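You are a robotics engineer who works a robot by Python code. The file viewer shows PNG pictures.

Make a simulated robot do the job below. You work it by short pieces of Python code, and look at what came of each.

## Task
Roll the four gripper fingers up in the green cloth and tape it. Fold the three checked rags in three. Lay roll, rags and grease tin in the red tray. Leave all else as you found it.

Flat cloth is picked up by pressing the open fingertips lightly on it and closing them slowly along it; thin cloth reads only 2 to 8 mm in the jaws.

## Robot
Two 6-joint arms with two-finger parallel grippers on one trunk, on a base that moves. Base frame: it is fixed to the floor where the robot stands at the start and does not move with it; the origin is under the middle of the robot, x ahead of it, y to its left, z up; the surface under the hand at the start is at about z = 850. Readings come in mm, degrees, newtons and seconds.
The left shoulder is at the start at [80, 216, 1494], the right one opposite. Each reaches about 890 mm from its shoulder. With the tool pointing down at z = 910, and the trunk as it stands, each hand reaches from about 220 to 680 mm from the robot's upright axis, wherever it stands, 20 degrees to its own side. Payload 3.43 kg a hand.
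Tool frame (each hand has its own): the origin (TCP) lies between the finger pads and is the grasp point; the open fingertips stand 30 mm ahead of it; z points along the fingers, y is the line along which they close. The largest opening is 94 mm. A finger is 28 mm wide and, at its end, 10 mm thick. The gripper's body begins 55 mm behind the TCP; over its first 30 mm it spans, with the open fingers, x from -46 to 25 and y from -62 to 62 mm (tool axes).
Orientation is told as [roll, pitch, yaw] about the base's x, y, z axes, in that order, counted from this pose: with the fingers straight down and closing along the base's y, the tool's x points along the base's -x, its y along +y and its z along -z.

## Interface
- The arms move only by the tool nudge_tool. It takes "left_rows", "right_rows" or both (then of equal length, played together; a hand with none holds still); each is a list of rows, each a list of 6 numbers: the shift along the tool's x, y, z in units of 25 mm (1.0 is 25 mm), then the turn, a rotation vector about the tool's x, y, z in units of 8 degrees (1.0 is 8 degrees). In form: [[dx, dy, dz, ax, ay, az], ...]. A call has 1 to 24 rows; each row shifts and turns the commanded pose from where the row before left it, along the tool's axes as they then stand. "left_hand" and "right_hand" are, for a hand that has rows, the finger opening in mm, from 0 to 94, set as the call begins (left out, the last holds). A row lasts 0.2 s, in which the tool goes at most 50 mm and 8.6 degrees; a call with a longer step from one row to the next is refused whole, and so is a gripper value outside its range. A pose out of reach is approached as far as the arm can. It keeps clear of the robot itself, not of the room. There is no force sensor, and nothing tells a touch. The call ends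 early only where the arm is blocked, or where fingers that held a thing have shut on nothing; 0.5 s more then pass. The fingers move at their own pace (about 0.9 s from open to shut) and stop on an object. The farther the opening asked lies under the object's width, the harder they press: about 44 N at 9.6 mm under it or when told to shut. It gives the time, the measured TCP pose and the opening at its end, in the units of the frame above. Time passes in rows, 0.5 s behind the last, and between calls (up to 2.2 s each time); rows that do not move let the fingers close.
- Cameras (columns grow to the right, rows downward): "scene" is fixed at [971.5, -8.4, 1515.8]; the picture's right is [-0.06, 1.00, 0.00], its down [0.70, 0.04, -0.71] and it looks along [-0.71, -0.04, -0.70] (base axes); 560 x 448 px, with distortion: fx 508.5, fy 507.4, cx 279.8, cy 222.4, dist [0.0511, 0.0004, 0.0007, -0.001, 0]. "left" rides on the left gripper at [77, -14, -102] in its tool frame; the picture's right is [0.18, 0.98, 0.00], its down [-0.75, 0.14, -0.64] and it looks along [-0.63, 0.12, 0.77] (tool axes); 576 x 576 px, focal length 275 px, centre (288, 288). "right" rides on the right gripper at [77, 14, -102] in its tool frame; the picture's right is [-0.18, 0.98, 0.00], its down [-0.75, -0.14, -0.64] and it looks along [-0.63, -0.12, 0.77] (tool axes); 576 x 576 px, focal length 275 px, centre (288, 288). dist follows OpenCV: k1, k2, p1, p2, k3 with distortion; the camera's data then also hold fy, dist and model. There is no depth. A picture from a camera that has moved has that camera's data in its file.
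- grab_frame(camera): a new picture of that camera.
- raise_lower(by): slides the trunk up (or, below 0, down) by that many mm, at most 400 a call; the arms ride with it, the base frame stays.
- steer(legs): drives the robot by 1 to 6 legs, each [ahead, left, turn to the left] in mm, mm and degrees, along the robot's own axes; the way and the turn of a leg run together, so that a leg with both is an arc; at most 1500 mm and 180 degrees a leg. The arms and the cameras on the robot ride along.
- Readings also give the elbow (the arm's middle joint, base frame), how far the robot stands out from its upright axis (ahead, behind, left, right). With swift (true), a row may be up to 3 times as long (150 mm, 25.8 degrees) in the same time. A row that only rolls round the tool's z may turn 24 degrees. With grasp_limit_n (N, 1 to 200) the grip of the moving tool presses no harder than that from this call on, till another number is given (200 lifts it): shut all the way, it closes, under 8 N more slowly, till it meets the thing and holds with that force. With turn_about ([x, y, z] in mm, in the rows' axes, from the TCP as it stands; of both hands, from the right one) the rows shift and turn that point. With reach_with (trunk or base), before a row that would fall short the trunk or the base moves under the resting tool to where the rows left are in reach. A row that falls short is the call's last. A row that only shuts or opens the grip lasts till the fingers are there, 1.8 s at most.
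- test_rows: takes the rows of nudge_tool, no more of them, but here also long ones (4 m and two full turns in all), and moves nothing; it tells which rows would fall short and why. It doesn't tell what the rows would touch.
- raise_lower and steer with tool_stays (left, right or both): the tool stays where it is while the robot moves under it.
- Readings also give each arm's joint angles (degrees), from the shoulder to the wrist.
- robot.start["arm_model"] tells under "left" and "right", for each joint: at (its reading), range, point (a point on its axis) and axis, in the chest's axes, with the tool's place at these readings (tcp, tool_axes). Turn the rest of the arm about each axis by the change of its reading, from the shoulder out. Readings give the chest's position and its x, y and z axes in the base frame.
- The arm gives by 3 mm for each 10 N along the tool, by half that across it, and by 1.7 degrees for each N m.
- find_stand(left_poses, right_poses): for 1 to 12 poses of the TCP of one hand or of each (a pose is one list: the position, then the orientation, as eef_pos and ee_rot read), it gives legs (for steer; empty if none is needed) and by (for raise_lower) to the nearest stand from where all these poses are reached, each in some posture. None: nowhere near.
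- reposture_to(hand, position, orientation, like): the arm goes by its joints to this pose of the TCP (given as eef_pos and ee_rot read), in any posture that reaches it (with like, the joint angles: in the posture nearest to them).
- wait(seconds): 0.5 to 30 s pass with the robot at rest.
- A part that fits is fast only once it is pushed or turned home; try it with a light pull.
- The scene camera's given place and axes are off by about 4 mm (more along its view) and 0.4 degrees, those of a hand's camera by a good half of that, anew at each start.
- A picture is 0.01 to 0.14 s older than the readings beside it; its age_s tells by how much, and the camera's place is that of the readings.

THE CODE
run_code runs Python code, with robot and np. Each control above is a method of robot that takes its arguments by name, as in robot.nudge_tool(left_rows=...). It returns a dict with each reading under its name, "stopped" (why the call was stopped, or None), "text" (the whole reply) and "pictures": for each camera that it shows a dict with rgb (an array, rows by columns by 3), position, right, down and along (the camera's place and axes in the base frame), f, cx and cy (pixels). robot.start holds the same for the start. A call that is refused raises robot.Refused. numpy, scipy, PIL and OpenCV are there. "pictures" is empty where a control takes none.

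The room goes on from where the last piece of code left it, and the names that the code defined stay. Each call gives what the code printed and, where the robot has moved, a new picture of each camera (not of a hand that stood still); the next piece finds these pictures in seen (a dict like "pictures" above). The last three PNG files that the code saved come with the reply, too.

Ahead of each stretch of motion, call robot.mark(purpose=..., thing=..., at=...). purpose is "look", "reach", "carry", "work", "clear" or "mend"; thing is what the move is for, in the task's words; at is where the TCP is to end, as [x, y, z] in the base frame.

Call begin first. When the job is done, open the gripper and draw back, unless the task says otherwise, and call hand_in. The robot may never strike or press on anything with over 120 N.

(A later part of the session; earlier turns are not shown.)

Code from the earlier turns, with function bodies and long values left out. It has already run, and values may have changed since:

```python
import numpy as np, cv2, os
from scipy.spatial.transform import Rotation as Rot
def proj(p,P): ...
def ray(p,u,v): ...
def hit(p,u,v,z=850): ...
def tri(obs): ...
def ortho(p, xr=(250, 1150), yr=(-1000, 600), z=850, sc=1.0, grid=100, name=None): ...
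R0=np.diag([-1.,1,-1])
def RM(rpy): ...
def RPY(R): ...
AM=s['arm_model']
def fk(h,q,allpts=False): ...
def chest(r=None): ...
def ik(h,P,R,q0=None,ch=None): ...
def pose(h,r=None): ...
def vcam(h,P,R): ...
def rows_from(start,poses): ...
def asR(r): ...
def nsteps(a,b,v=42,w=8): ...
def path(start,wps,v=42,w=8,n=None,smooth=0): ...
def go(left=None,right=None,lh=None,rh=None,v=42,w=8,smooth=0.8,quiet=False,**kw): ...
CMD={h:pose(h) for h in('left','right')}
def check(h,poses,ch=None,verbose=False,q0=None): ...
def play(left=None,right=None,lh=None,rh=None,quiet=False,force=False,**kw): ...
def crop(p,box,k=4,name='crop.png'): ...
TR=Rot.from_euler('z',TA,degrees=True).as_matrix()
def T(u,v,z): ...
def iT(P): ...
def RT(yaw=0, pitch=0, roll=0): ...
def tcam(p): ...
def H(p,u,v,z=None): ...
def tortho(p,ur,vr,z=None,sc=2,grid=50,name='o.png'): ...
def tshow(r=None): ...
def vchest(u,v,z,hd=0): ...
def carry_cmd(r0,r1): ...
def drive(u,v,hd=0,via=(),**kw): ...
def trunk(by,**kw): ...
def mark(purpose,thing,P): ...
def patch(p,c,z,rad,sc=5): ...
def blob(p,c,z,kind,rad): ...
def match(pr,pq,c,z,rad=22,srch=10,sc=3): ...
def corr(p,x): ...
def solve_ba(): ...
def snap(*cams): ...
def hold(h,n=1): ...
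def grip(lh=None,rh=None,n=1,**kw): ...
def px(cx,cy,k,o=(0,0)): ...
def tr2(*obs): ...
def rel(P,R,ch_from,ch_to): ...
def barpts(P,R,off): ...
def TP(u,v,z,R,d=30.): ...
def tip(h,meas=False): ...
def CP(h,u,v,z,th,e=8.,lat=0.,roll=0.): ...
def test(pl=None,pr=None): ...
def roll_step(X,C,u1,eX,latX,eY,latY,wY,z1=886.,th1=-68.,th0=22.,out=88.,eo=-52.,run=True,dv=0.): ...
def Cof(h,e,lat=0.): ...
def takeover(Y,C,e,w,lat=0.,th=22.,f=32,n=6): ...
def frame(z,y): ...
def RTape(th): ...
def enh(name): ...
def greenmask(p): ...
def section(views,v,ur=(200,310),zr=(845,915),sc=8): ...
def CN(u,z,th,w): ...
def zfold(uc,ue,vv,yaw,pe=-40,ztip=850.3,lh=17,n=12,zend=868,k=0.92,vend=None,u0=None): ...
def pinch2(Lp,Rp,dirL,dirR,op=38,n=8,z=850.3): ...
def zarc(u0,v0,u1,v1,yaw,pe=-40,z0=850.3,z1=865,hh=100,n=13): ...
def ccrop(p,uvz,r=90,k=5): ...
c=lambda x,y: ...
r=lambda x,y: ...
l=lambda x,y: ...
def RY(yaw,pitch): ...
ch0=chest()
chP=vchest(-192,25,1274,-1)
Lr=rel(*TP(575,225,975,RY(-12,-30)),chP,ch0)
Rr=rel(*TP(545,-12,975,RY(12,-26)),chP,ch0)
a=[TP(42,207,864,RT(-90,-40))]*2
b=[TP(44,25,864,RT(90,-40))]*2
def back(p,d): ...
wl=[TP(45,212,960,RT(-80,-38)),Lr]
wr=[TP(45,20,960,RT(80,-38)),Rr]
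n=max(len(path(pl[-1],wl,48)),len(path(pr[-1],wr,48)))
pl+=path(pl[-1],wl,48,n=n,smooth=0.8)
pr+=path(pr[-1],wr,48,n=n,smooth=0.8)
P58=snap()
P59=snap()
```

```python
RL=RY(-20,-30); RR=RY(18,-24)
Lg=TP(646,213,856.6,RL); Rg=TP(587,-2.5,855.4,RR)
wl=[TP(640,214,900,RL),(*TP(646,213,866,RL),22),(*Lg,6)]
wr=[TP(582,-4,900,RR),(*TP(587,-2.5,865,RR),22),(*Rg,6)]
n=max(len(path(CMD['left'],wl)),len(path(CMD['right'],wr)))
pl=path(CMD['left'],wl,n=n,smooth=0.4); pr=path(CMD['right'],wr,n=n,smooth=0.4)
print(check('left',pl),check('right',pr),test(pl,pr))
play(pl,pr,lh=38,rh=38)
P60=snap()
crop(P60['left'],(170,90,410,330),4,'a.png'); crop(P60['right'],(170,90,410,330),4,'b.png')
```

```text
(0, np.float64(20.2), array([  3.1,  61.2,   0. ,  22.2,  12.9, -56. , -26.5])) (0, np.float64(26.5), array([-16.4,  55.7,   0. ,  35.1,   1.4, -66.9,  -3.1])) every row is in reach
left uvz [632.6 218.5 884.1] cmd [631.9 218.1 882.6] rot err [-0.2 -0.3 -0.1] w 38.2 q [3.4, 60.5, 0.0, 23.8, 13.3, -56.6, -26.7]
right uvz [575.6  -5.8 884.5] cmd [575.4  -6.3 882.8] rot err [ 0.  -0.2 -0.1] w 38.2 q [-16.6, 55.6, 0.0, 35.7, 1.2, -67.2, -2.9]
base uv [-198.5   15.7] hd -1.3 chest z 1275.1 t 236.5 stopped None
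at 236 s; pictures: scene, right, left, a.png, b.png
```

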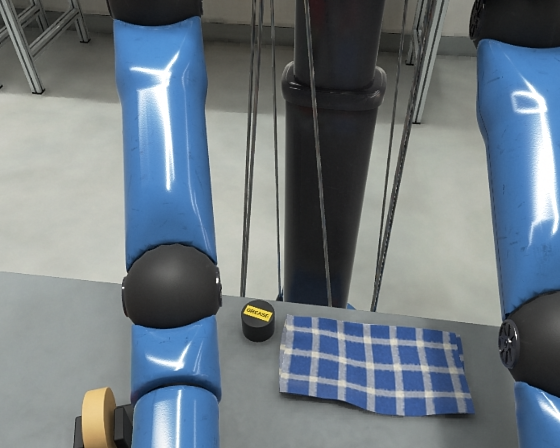

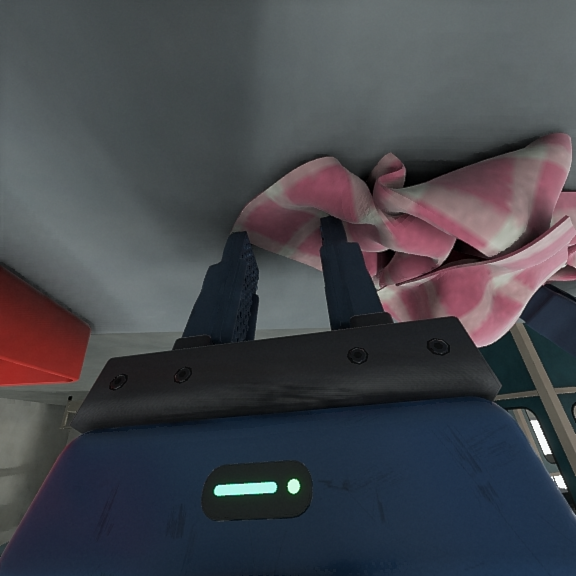

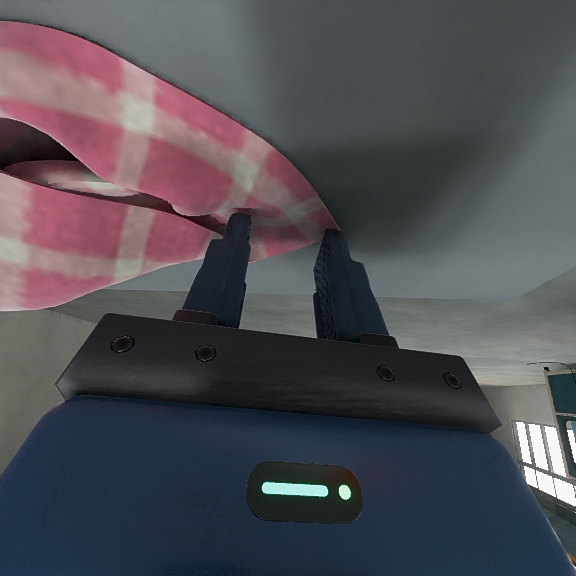

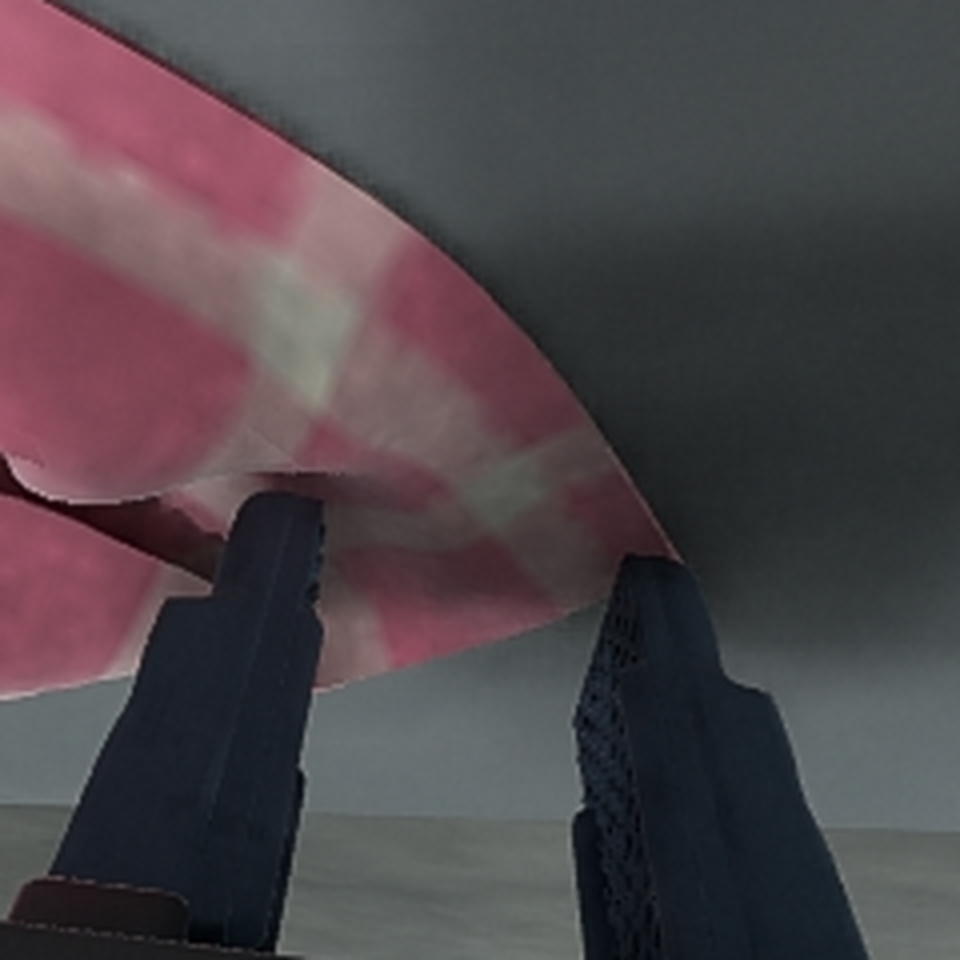

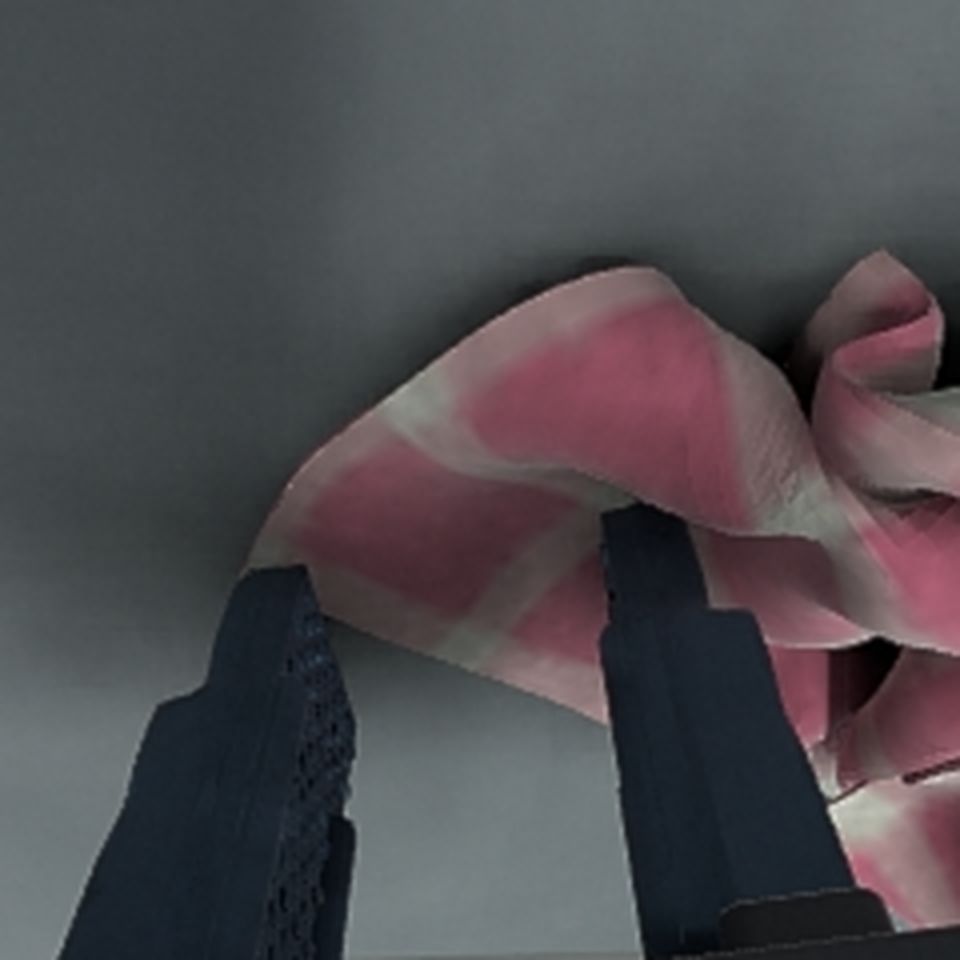

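```python
def closepath(h,d,s=14,n=9):
    P,R=CMD[h]; d=TR@np.array([d[0],d[1],0.])
    prof=np.clip((np.arange(1,n+1)-0.3)/6.0,0,1)
    return [(P+d*s*k,R) for k in prof]
play(closepath('left',(-0.342,-0.94),10),closepath('right',(-0.309,0.951),10),lh=0,rh=0,grasp_limit_n=20)
P61=snap()
crop(P61['left'],(170,90,410,330),4,'a.png'); crop(P61['right'],(170,90,410,330),4,'b.png')
```

```text
left uvz [629.1 209.3 884.2] cmd [628.5 208.7 882.6] rot err [-0.3 -0.2  0.1] w 2.5 q [2.5, 58.1, 0.0, 28.8, 12.4, -59.0, -24.9]
right uvz [572.6   3.9 884.6] cmd [572.3   3.2 882.8] rot err [ 0.3 -0.1 -0.2] w 2.5 q [-17.4, 55.5, 0.0, 36.0, 1.0, -67.3, -1.8]
base uv [-198.5   15.7] hd -1.3 chest z 1274.9 t 238.7 stopped None
at 239 s; pictures: scene, right, left, a.png, b.png
```

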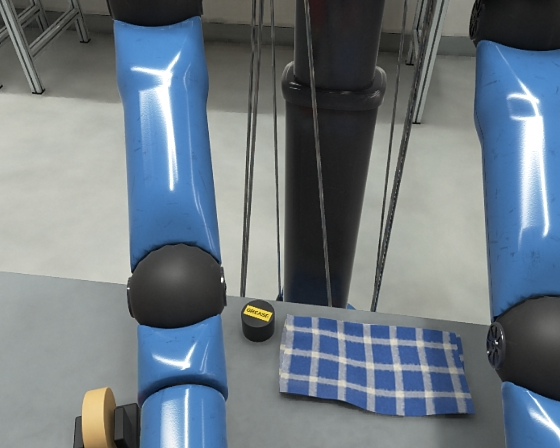

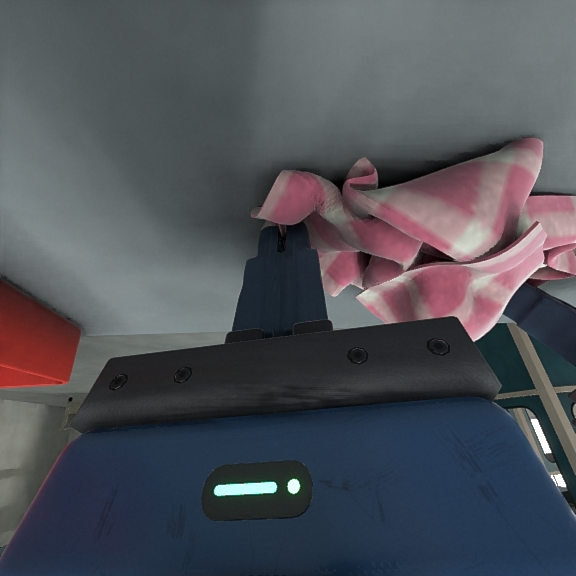

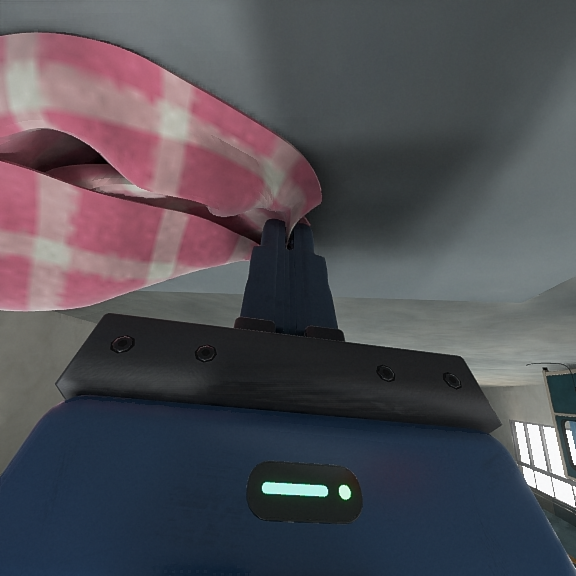

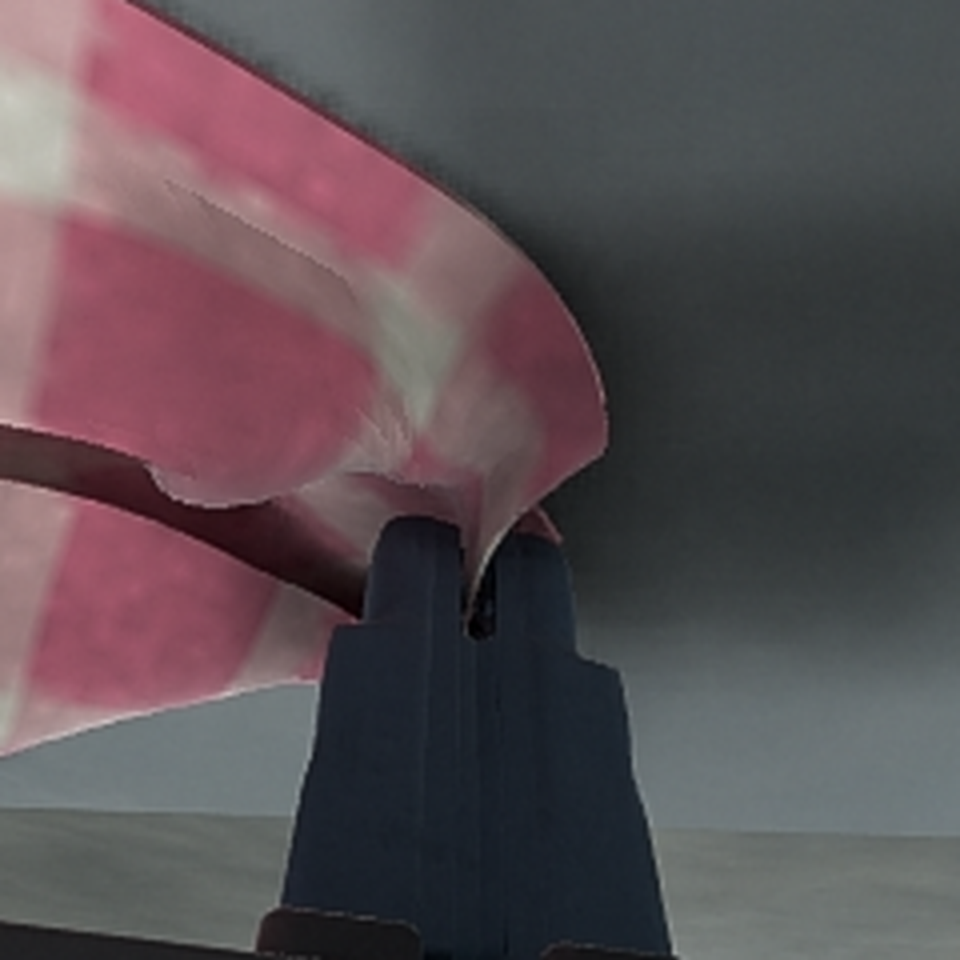

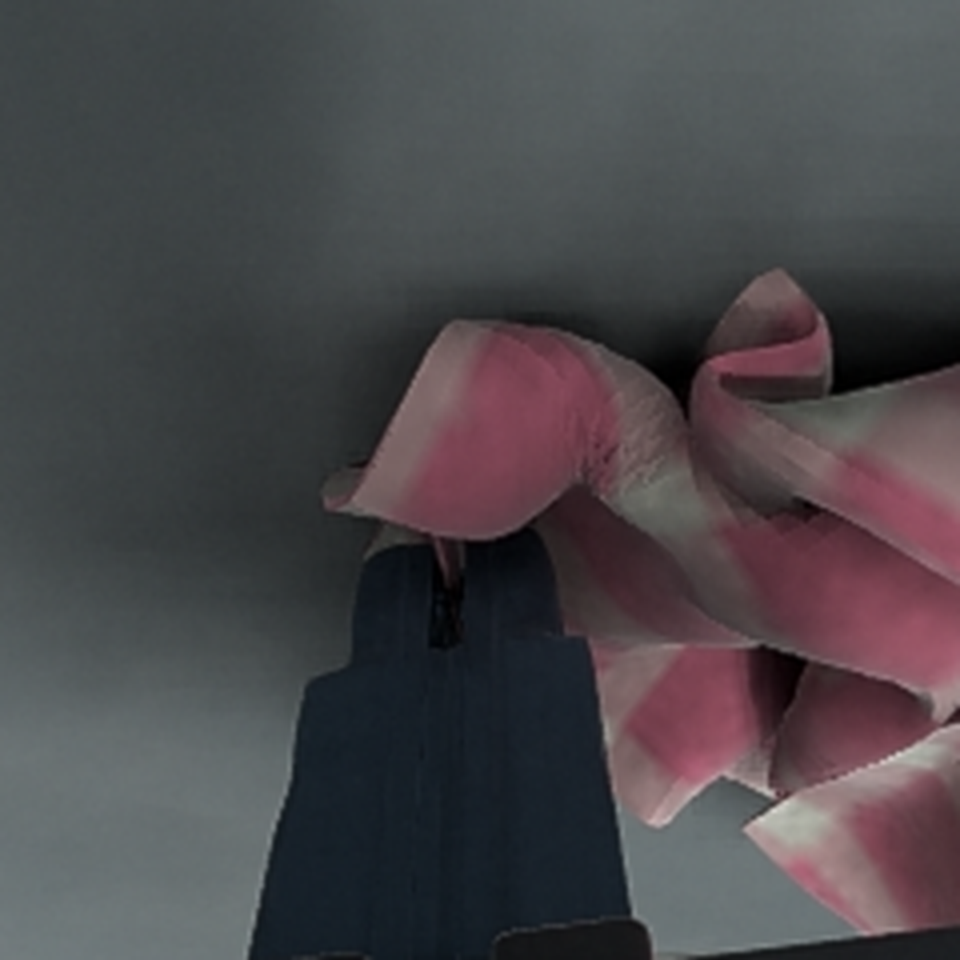

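```python
Le=TP(470,285,1075,RY(0,-32)); Re=TP(470,-60,1075,RY(0,-32))
wl=[(*TP(630,210,900,RY(-18,-31)),25),TP(560,250,1000,RY(-8,-32)),Le]
wr=[(*TP(575,2,900,RY(16,-26)),25),TP(535,-28,1000,RY(8,-30)),Re]
n=max(len(path(CMD['left'],wl,32)),len(path(CMD['right'],wr,32)))
pl=path(CMD['left'],wl,32,n=n,smooth=0.8); pr=path(CMD['right'],wr,32,n=n,smooth=0.8)
print(check('left',pl),check('right',pr),test(pl,pr))
mark('work','pink checked rag',Le[0])
play(pl,pr)
P62=snap()
```

```text
(5.7, np.float64(0.0), array([   8.1,   39.4,    0. ,  108.7,    4. , -115. ,   -4. ])) (0, np.float64(1.2), array([ -18. ,   42.9,    0. ,  102. ,   -9.6, -113.8,   10.4])) left hand would fall short: row 10 (row 10: joint 5 at its end (1 is at the shoulder); short by 8.0 mm and 0.0 degrees; the last pose is in reach with the trunk moved by 50.0 mm; with reach_with the robot looks for a place from which the rows are in reach)
Traceback (most recent call last):
  File "code96", line 8, in <module>
    play(pl,pr)
    ~~~~^^^^^^^
  File "code6", line 19, in play
    if e>1.0 and not force: raise RuntimeError(f'{h} path unreachable err {e} margin {m}')
                            ^^^^^^^^^^^^^^^^^^^^^^^^^^^^^^^^^^^^^^^^^^^^^^^^^^^^^^^^^^^^^^
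RuntimeError: left path unreachable err 5.7 margin 0.0
at 239 s; pictures: scene
```

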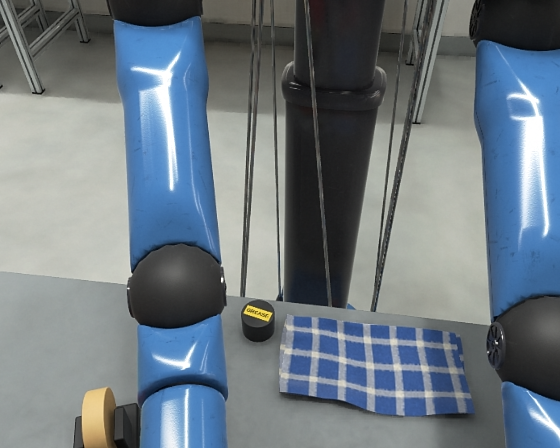

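```python
Le=TP(460,285,995,RY(0,-32)); Re=TP(460,-60,995,RY(0,-32))
wl=[(*TP(630,210,900,RY(-18,-31)),25),TP(560,245,965,RY(-9,-32)),Le]
wr=[(*TP(575,2,900,RY(16,-26)),25),TP(530,-25,965,RY(8,-30)),Re]
n=max(len(path(CMD['left'],wl,32)),len(path(CMD['right'],wr,32)))
pl=path(CMD['left'],wl,32,n=n,smooth=0.8); pr=path(CMD['right'],wr,32,n=n,smooth=0.8)
print(check('left',pl),check('right',pr),test(pl,pr))
mark('work','pink checked rag',Le[0]+[0,0,125])
play(pl,pr)
trunk(125)
P62=snap()
```

```text
(0, np.float64(8.0), array([   8.2,   29.8,    0. ,  109. ,    3.8, -107. ,   -4.7])) (0, np.float64(10.2), array([ -18.4,   33.1,    0. ,  102.7,   -9.2, -104.8,   12.2])) every row is in reach
left uvz [ 443.8  286.7 1018.6] cmd [ 444.1  285.  1020.4] rot err [-0.3  0.  -0.2] w 2.5 q [8.5, 29.5, 0.0, 109.4, 4.3, -107.1, -4.9]
right uvz [ 443.3  -57.9 1018.8] cmd [ 444.1  -60.  1020.4] rot err [-0.1 -0.1  0.1] w 2.6 q [-18.7, 32.7, 0.0, 103.2, -9.5, -104.9, 12.2]
base uv [-198.5   15.7] hd -1.3 chest z 1274.9 t 241.6 stopped None
left uvz [ 443.2  286.9 1143.3] cmd [ 444.   284.9 1145.7] rot err [-0.2  0.  -0.1] w 2.5 q [8.6, 29.4, 0.0, 109.5, 4.3, -107.1, -5.0]
right uvz [ 443.1  -58.3 1143.4] cmd [ 444.   -60.1 1145.7] rot err [-0.1 -0.1  0.1] w 2.6 q [-18.7, 32.7, 0.0, 103.3, -9.5, -104.9, 12.2]
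base uv [-198.5   15.7] hd -1.3 chest z 1400.0 t 243.8 stopped None
at 245 s; pictures: scene, right, left
```

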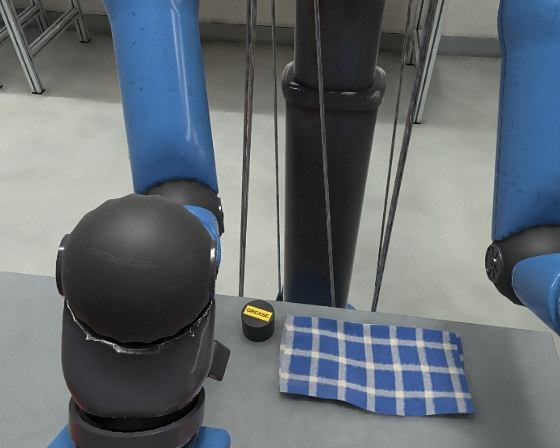

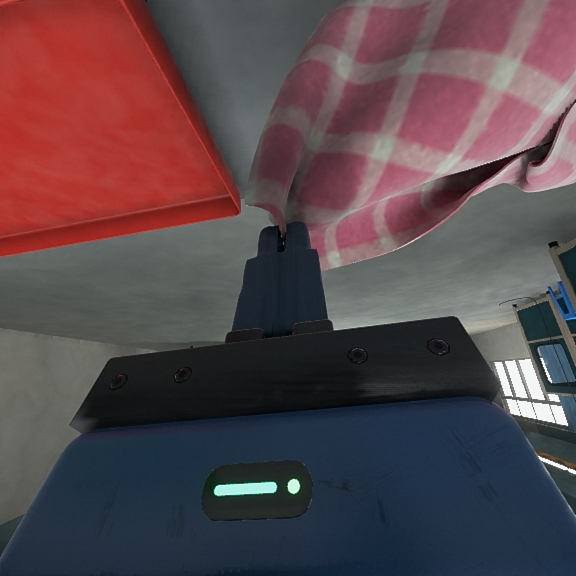

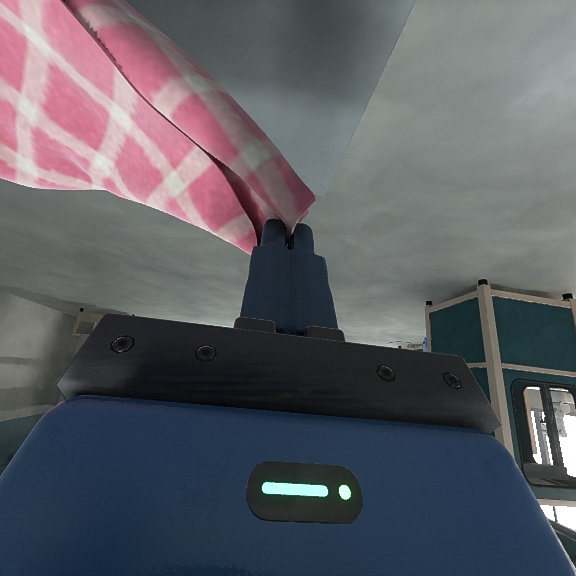

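```python
crop(P62['left'],(0,0,340,280),3,'a.png'); crop(P62['right'],(230,0,576,290),3,'b.png')
```

```text
at 245 s; pictures: a.png, b.png
```

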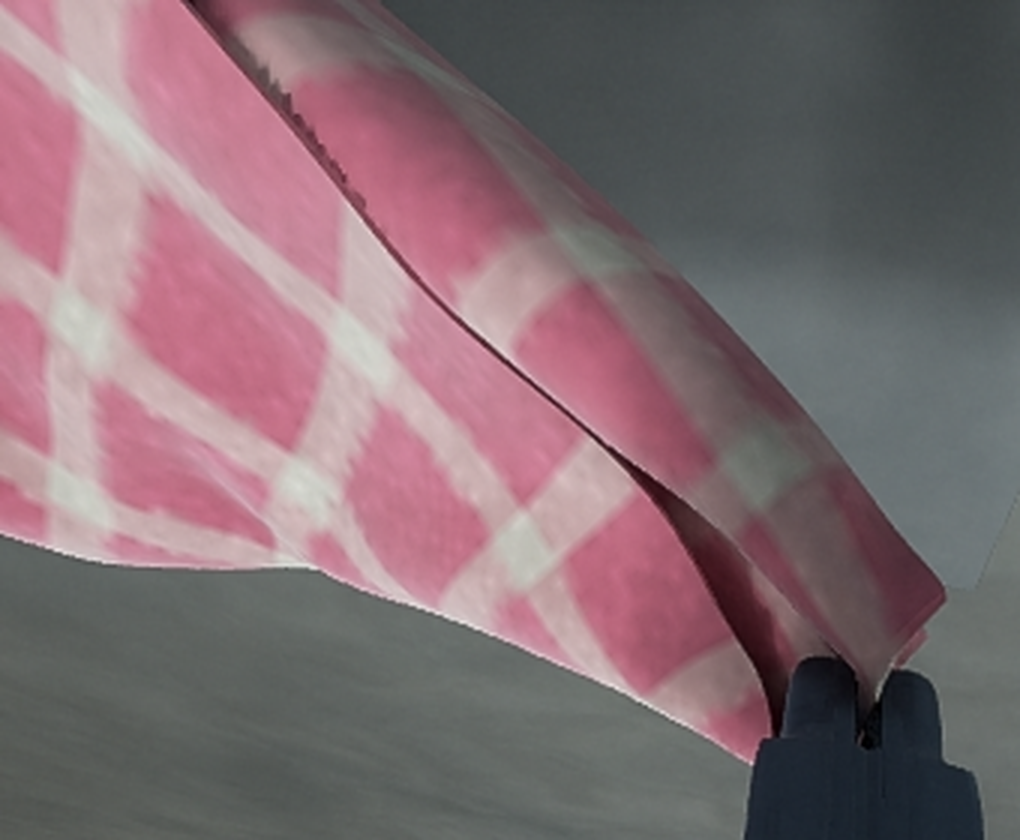

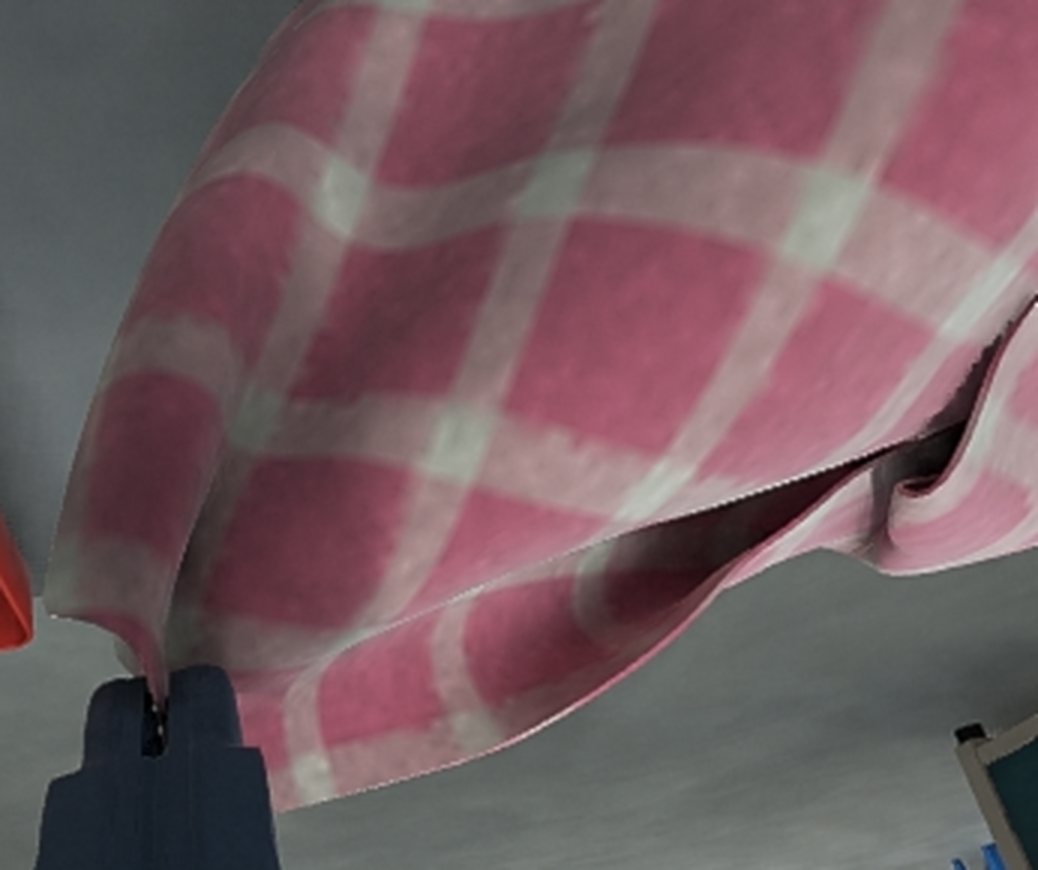

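```python
def both(wl,wr,v=42,smooth=0.8,w=8):
    n=max(len(path(CMD['left'],wl,v,w)),len(path(CMD['right'],wr,v,w)))
    return path(CMD['left'],wl,v,w,n=n,smooth=smooth),path(CMD['right'],wr,v,w,n=n,smooth=smooth)
prof=[(285,1112,-58),(300,1060,-52),(370,975,-42),(455,900,-34),(530,861,-30)]
wl=[TP(u,290,z,RY(0,p)) for u,z,p in prof]; wr=[TP(u,-68,z,RY(0,p)) for u,z,p in prof]
pl,pr=both(wl,wr,v=34)
print(len(pl),check('left',pl),check('right',pr),test(pl,pr))
```

```text
17 (0, np.float64(1.1), array([  7.7,  28.8,   0. ,  61.4,   3.7, -60.4,  -7.4])) (0, np.float64(6.9), array([-15.2,  33.8,   0. ,  52.9,  -8.2, -57.7,  16.6])) every row is in reach
at 245 s; pictures: scene
```

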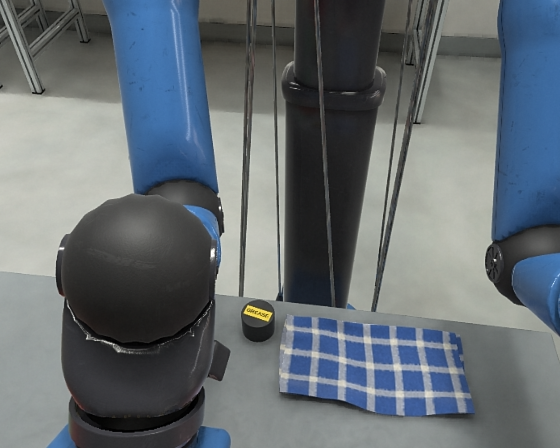

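```python
pl,pr=both([TP(305,290,1110,RY(0,-54))],[TP(305,-68,1110,RY(0,-54))],v=30)
print(len(pl),check('left',pl),check('right',pr),test(pl,pr))
mark('work','pink checked rag',TP(540,290,861,RY(0,-30))[0])
play(pl,pr)
P63=snap()
```

```text
6 (0, np.float64(1.7), array([ 16. ,  -7. ,   0. , 145.3,  11.9, -85.2,  -9.8])) (0, np.float64(7.6), array([-30.8,  -1.4,   0. , 139.4, -23.5, -88. ,  19.3])) every row is in reach
left uvz [ 280.   291.9 1125.8] cmd [ 280.7  290.  1127.6] rot err [-0.2  0.1 -0. ] w 2.5 q [16.7, -7.2, 0.0, 145.1, 12.6, -85.2, -10.1]
right uvz [ 279.6  -66.3 1125.6] cmd [ 280.7  -68.  1127.6] rot err [0.1 0.2 0.2] w 2.6 q [-31.1, -1.6, 0.0, 139.3, -23.5, -88.0, 19.6]
base uv [-198.5   15.7] hd -1.3 chest z 1400.0 t 247.2 stopped None
at 249 s; pictures: scene, right, left
```

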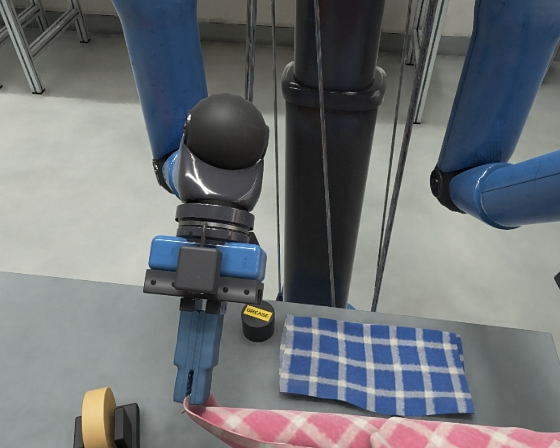

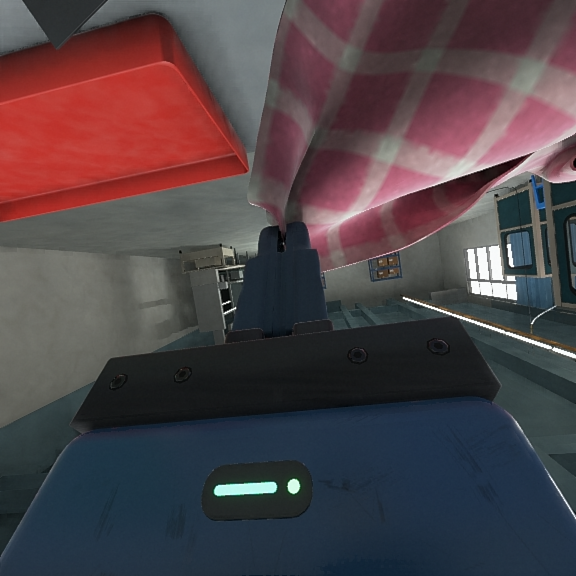

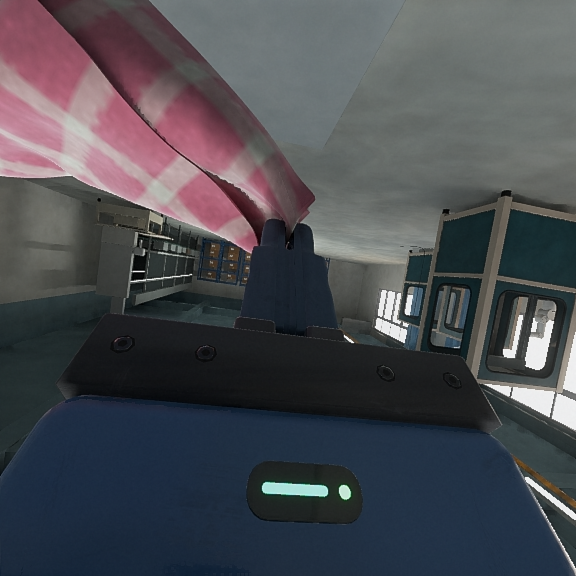

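```python
prof=[(318,1060,-50),(385,975,-42),(470,900,-34),(545,862,-30)]
wl=[TP(u,292,z,RY(0,p)) for u,z,p in prof]; wr=[TP(u,-70,z,RY(0,p)) for u,z,p in prof]
pl,pr=both(wl,wr,v=32)
print(len(pl),check('left',pl),check('right',pr),test(pl,pr))
play(pl,pr)
P64=snap()
```

```text
12 (0, np.float64(6.1), array([  7.8,  32. ,   0. ,  56.1,   3.8, -58.4,  -7.6])) (0, np.float64(11.6), array([-14.7,  37.3,   0. ,  46.9,  -8.1, -55.1,  16.3])) every row is in reach
left uvz [529.  292.7 885.8] cmd [530. 292. 888.] rot err [-0.4 -0.1 -0.2] w 2.5 q [8.0, 31.8, 0.0, 56.1, 4.4, -58.2, -8.2]
right uvz [530.  -67.9 885.4] cmd [530. -70. 888.] rot err [ 0.1 -0.1 -0.1] w 2.6 q [-14.9, 37.4, 0.0, 46.2, -8.4, -54.5, 16.9]
base uv [-198.4   15.7] hd -1.3 chest z 1400.0 t 252.6 stopped None
at 253 s; pictures: scene, right, left
```

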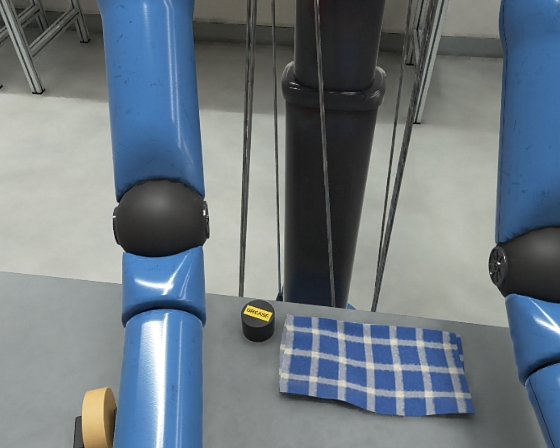

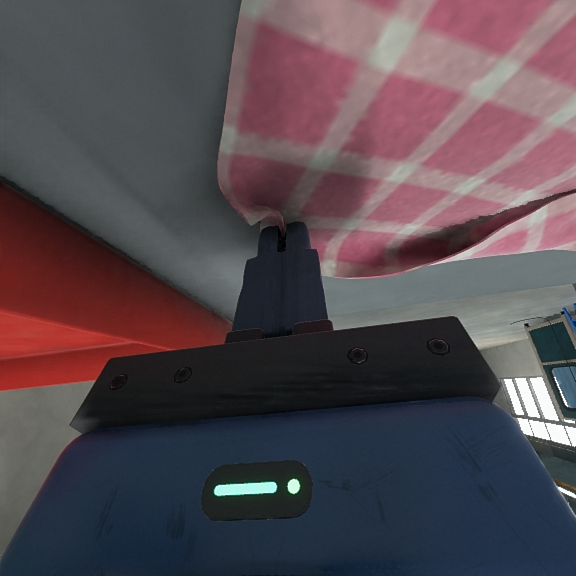

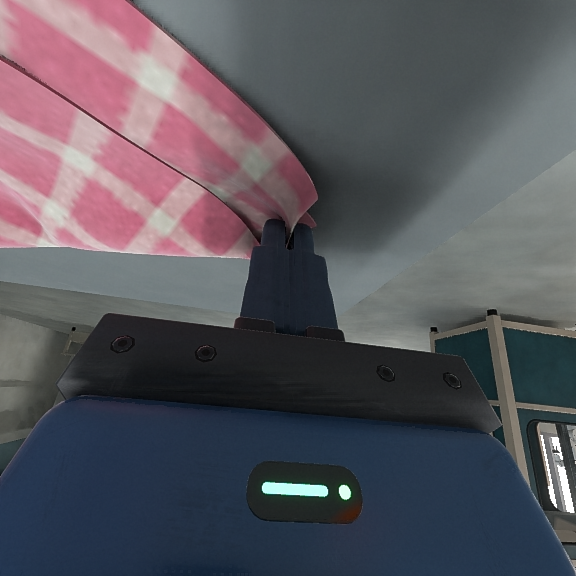

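```python
p=P64['right']
for q in[(250,222),(219,185),(222,140),(232,70),(242,2)]: print(q,H(p,*q,853).round())
tortho(p,(400,660),(-140,160),z=853,sc=3,grid=20,name='o2.png')
tortho(P64['left'],(400,660),(60,360),z=856,sc=3,grid=20,name='o1.png')
```

```text
(250, 222) [527. -83. 853.]
(219, 185) [498. -88. 853.]
(222, 140) [478. -78. 853.]
(232, 70) [458. -67. 853.]
(242, 2) [445. -60. 853.]
at 253 s; pictures: o2.png, o1.png
```

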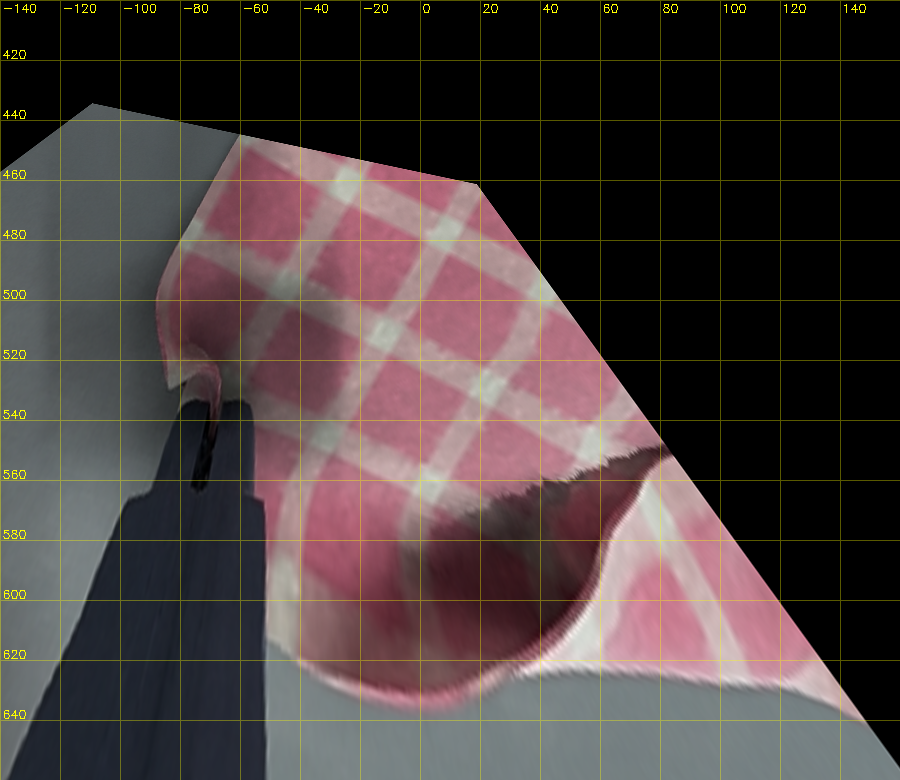

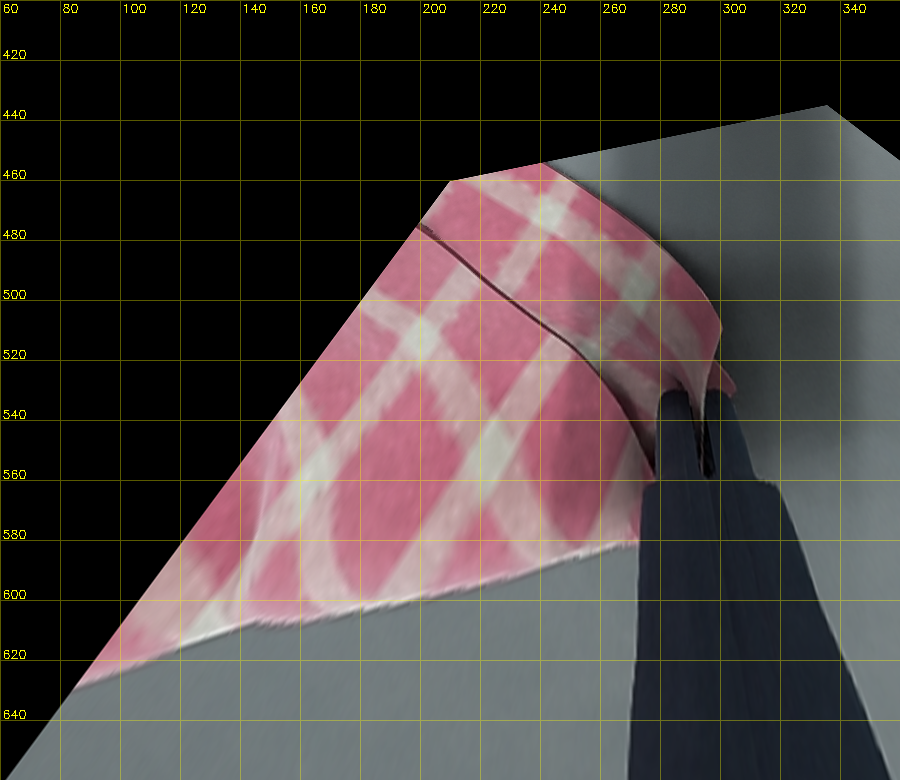

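```python
c=CMD['left']
hov=TP(335,35,965,RY(-74,-18))
pl=[c,(c[0]+[0,0,2],c[1]),(c[0]+[0,0,10],c[1])]
pl+=path(pl[-1],[TP(525,292,925,RY(-4,-30)),TP(430,170,975,RY(-40,-24)),hov],v=45,smooth=0.8)
print(len(pl),check('left',pl),test(pl,None))
mark('reach','pink checked rag',TP(350,15,855,RY(-74,-18))[0])
play(pl,None,lh=38)
P65=snap()
tortho(P65['left'],(220,640),(-140,200),z=852,sc=2.4,grid=20,name='o1.png')
```

```text
14 (0, np.float64(6.6), array([ -15.3,   17.9,    0. ,  101.1,   15.9, -108.4,  -50.9])) every row is in reach
left uvz [331.5  45.3 991.7] cmd [332.4  43.9 993.5] rot err [-0.1  0.1  0.3] w 37.4 q [-15.1, 17.6, 0.0, 101.2, 16.0, -108.3, -50.9]
right uvz [529.7 -68.2 885.3] cmd [530. -70. 888.] rot err [ 0.1 -0.1 -0.1] w 2.6 q [-14.9, 37.4, 0.0, 46.3, -8.3, -54.5, 16.9]
base uv [-198.4   15.7] hd -1.3 chest z 1400.0 t 256.9 stopped None
at 257 s; pictures: scene, left, o1.png
```

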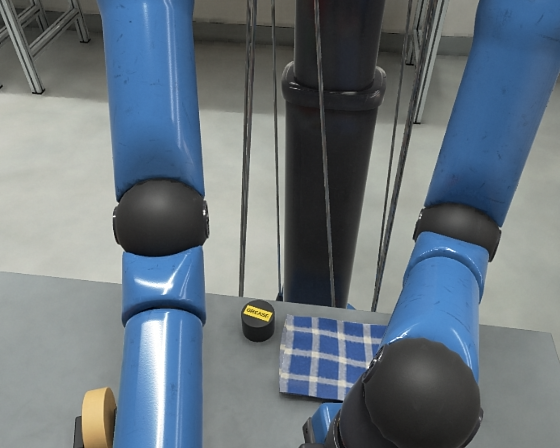

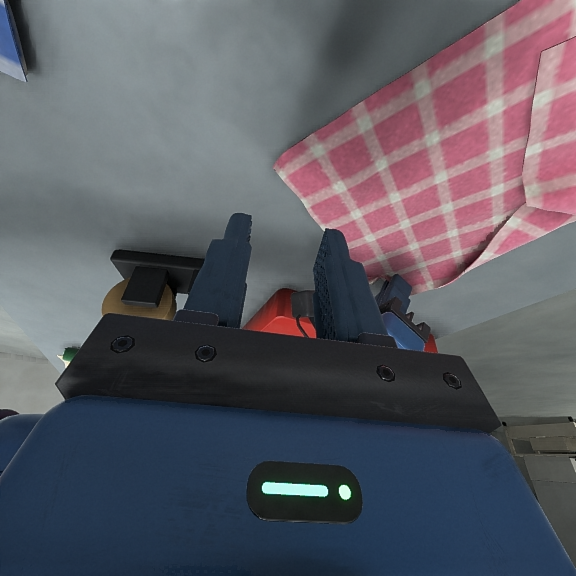

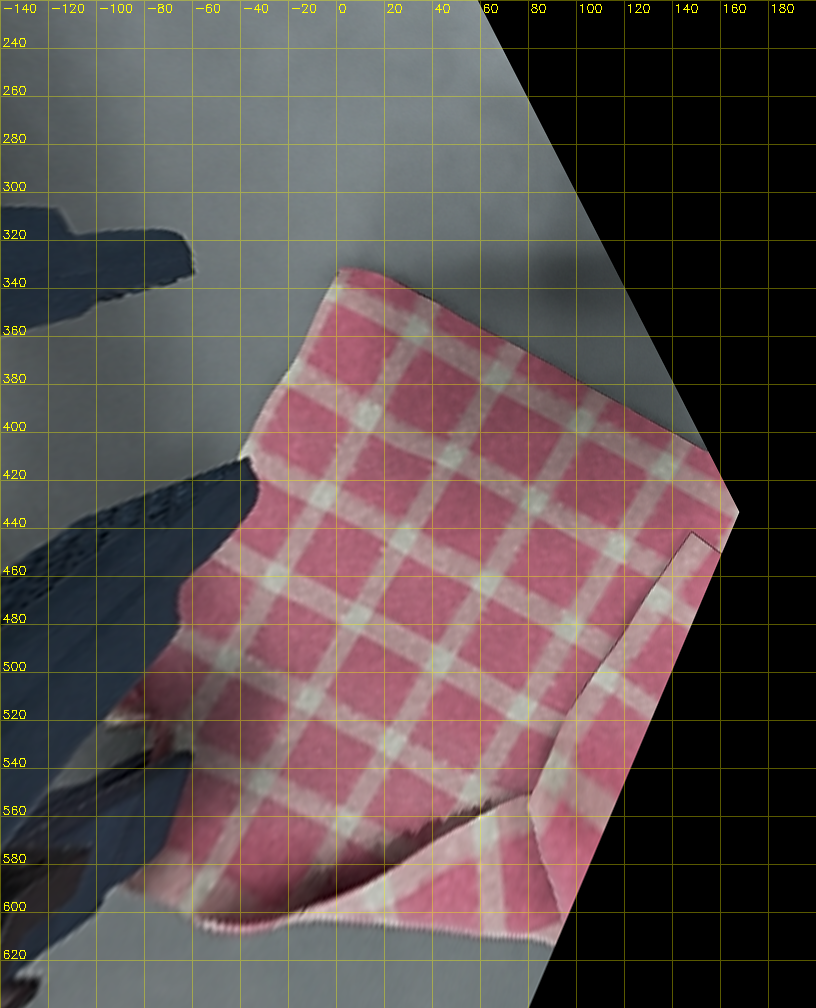

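```python
RL=RY(-73,-13)
Lg=TP(362.5,4,853.9,RL)
pl=path(CMD['left'],[TP(360,8,895,RL),(*TP(362.5,4,862,RL),22),(*Lg,6)],smooth=0.4)
print(check('left',pl),test(pl,None))
play(pl,None,lh=38)
P66=snap('left')
crop(P66['left'],(170,90,410,330),4,'a.png')
```

```text
(0, np.float64(12.3), array([-19.9,  21.9,   0. ,  75.7,  10.2, -89.5, -51.2])) every row is in reach
left uvz [360.4  11.3 883.7] cmd [360.5  10.5 883.1] rot err [-0.2  0.1  0.1] w 37.4 q [-19.7, 21.8, 0.0, 75.9, 10.4, -89.5, -51.3]
right uvz [529.4 -68.1 885.6] cmd [530. -70. 888.] rot err [ 0.1 -0.1 -0.1] w 2.6 q [-14.9, 37.4, 0.0, 46.2, -8.4, -54.5, 16.9]
base uv [-198.5   15.7] hd -1.3 chest z 1400.1 t 258.2 stopped None
at 258 s; pictures: scene, left, a.png
```

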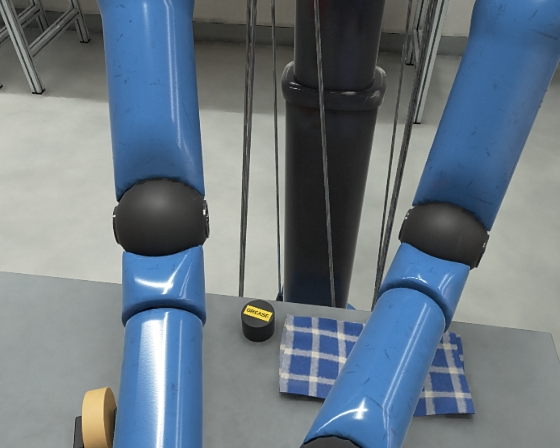

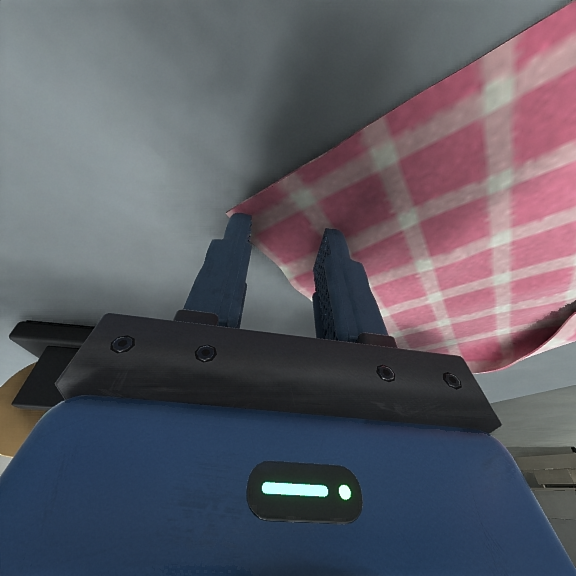

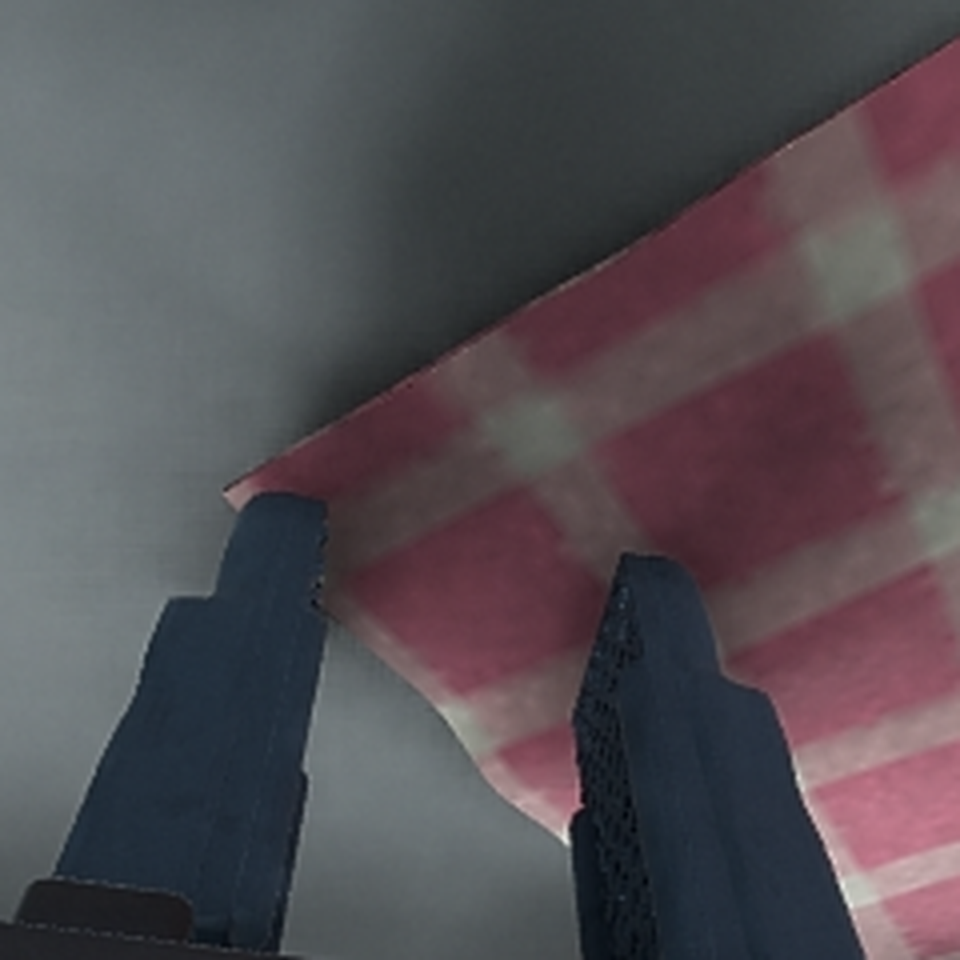

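```python
play(closepath('left',(0.956,0.292),13),None,lh=0,grasp_limit_n=20)
P67=snap('left')
crop(P67['left'],(170,90,410,330),4,'a.png')
for pt in(-35,-45,-55,-65):
    print(pt,ik('left',*TP(650,175,1230,RT(-135,pt)),q0=[-10,50,0,80,0,-80,-120]),ik('right',*TP(650,-15,1230,RT(-45,pt)),q0=[-10,50,0,80,0,-80,50]))
for pt in(-10,-20,-30):
    print(pt,ik('left',*TP(222,175,860,RT(-135,pt)),q0=[-10,0,0,80,0,-80,-120]),ik('right',*TP(222,-15,860,RT(-45,pt)),q0=[-10,0,0,80,0,-80,50]))
```

```text
left uvz [372.8  15.  883.7] cmd [373.   14.2 883.1] rot err [-0.5 -0.1 -0. ] w 1.8 q [-18.7, 23.5, 0.0, 73.3, 10.8, -88.6, -52.5]
right uvz [529.4 -67.9 885.6] cmd [530. -70. 888.] rot err [ 0.1 -0.1 -0.1] w 2.6 q [-14.9, 37.4, 0.0, 46.3, -8.3, -54.5, 16.9]
base uv [-198.4   15.7] hd -1.3 chest z 1400.0 t 260.3 stopped None
-35 (array([  -3.9,   64.4,    0. ,   59.3,   -3. ,  -88.8, -130.7]), 0.0) (array([-17.5,  72.2,   0. ,  42.1,  -9.3, -80.6,  60. ]), 0.0)
-45 (array([  -4.1,   56.4,    0. ,   71.3,   -3.9,  -82.9, -130.7]), 0.0) (array([-18.3,  62.6,   0. ,  58. , -12.3, -77.2,  60. ]), 0.0)
-55 (array([  -4.4,   49.6,    0. ,   79.4,   -4.8,  -74.2, -130.4]), 0.0) (array([-19.1,  55.2,   0. ,  67.6, -15.4, -69.8,  60.9]), 0.0)
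-65 (array([  -4.6,   43.5,    0. ,   84.4,   -6. ,  -63.2, -129.8]), 0.0) (array([-19.7,  49.1,   0. ,  73.2, -19.3, -59.9,  63. ]), 0.0)
-10 (array([  -9.6,   -8.8,    0. ,  115.3,   -1.9,  -96.7, -124.5]), 0.0) (array([-3.290e+01,  1.000e-01,  0.000e+00,  1.062e+02, -5.200e+00,
       -9.770e+01,  7.550e+01]), 0.0)
-20 (array([ -11.3,  -15.3,    0. ,  119.1,   -4.3,  -84.3, -122.7]), 0.0) (array([-36.6,  -5.3,   0. , 110. , -11.4, -88.2,  79. ]), 0.0)
-30 (array([ -13.4,  -21.4,    0. ,  120.6,   -7.8,  -70.2, -119.6]), 0.0) (array([-40.9, -10.3,   0. , 111.7, -19. , -78.1,  84.7]), 0.0)
at 260 s; pictures: scene, left, a.png
```

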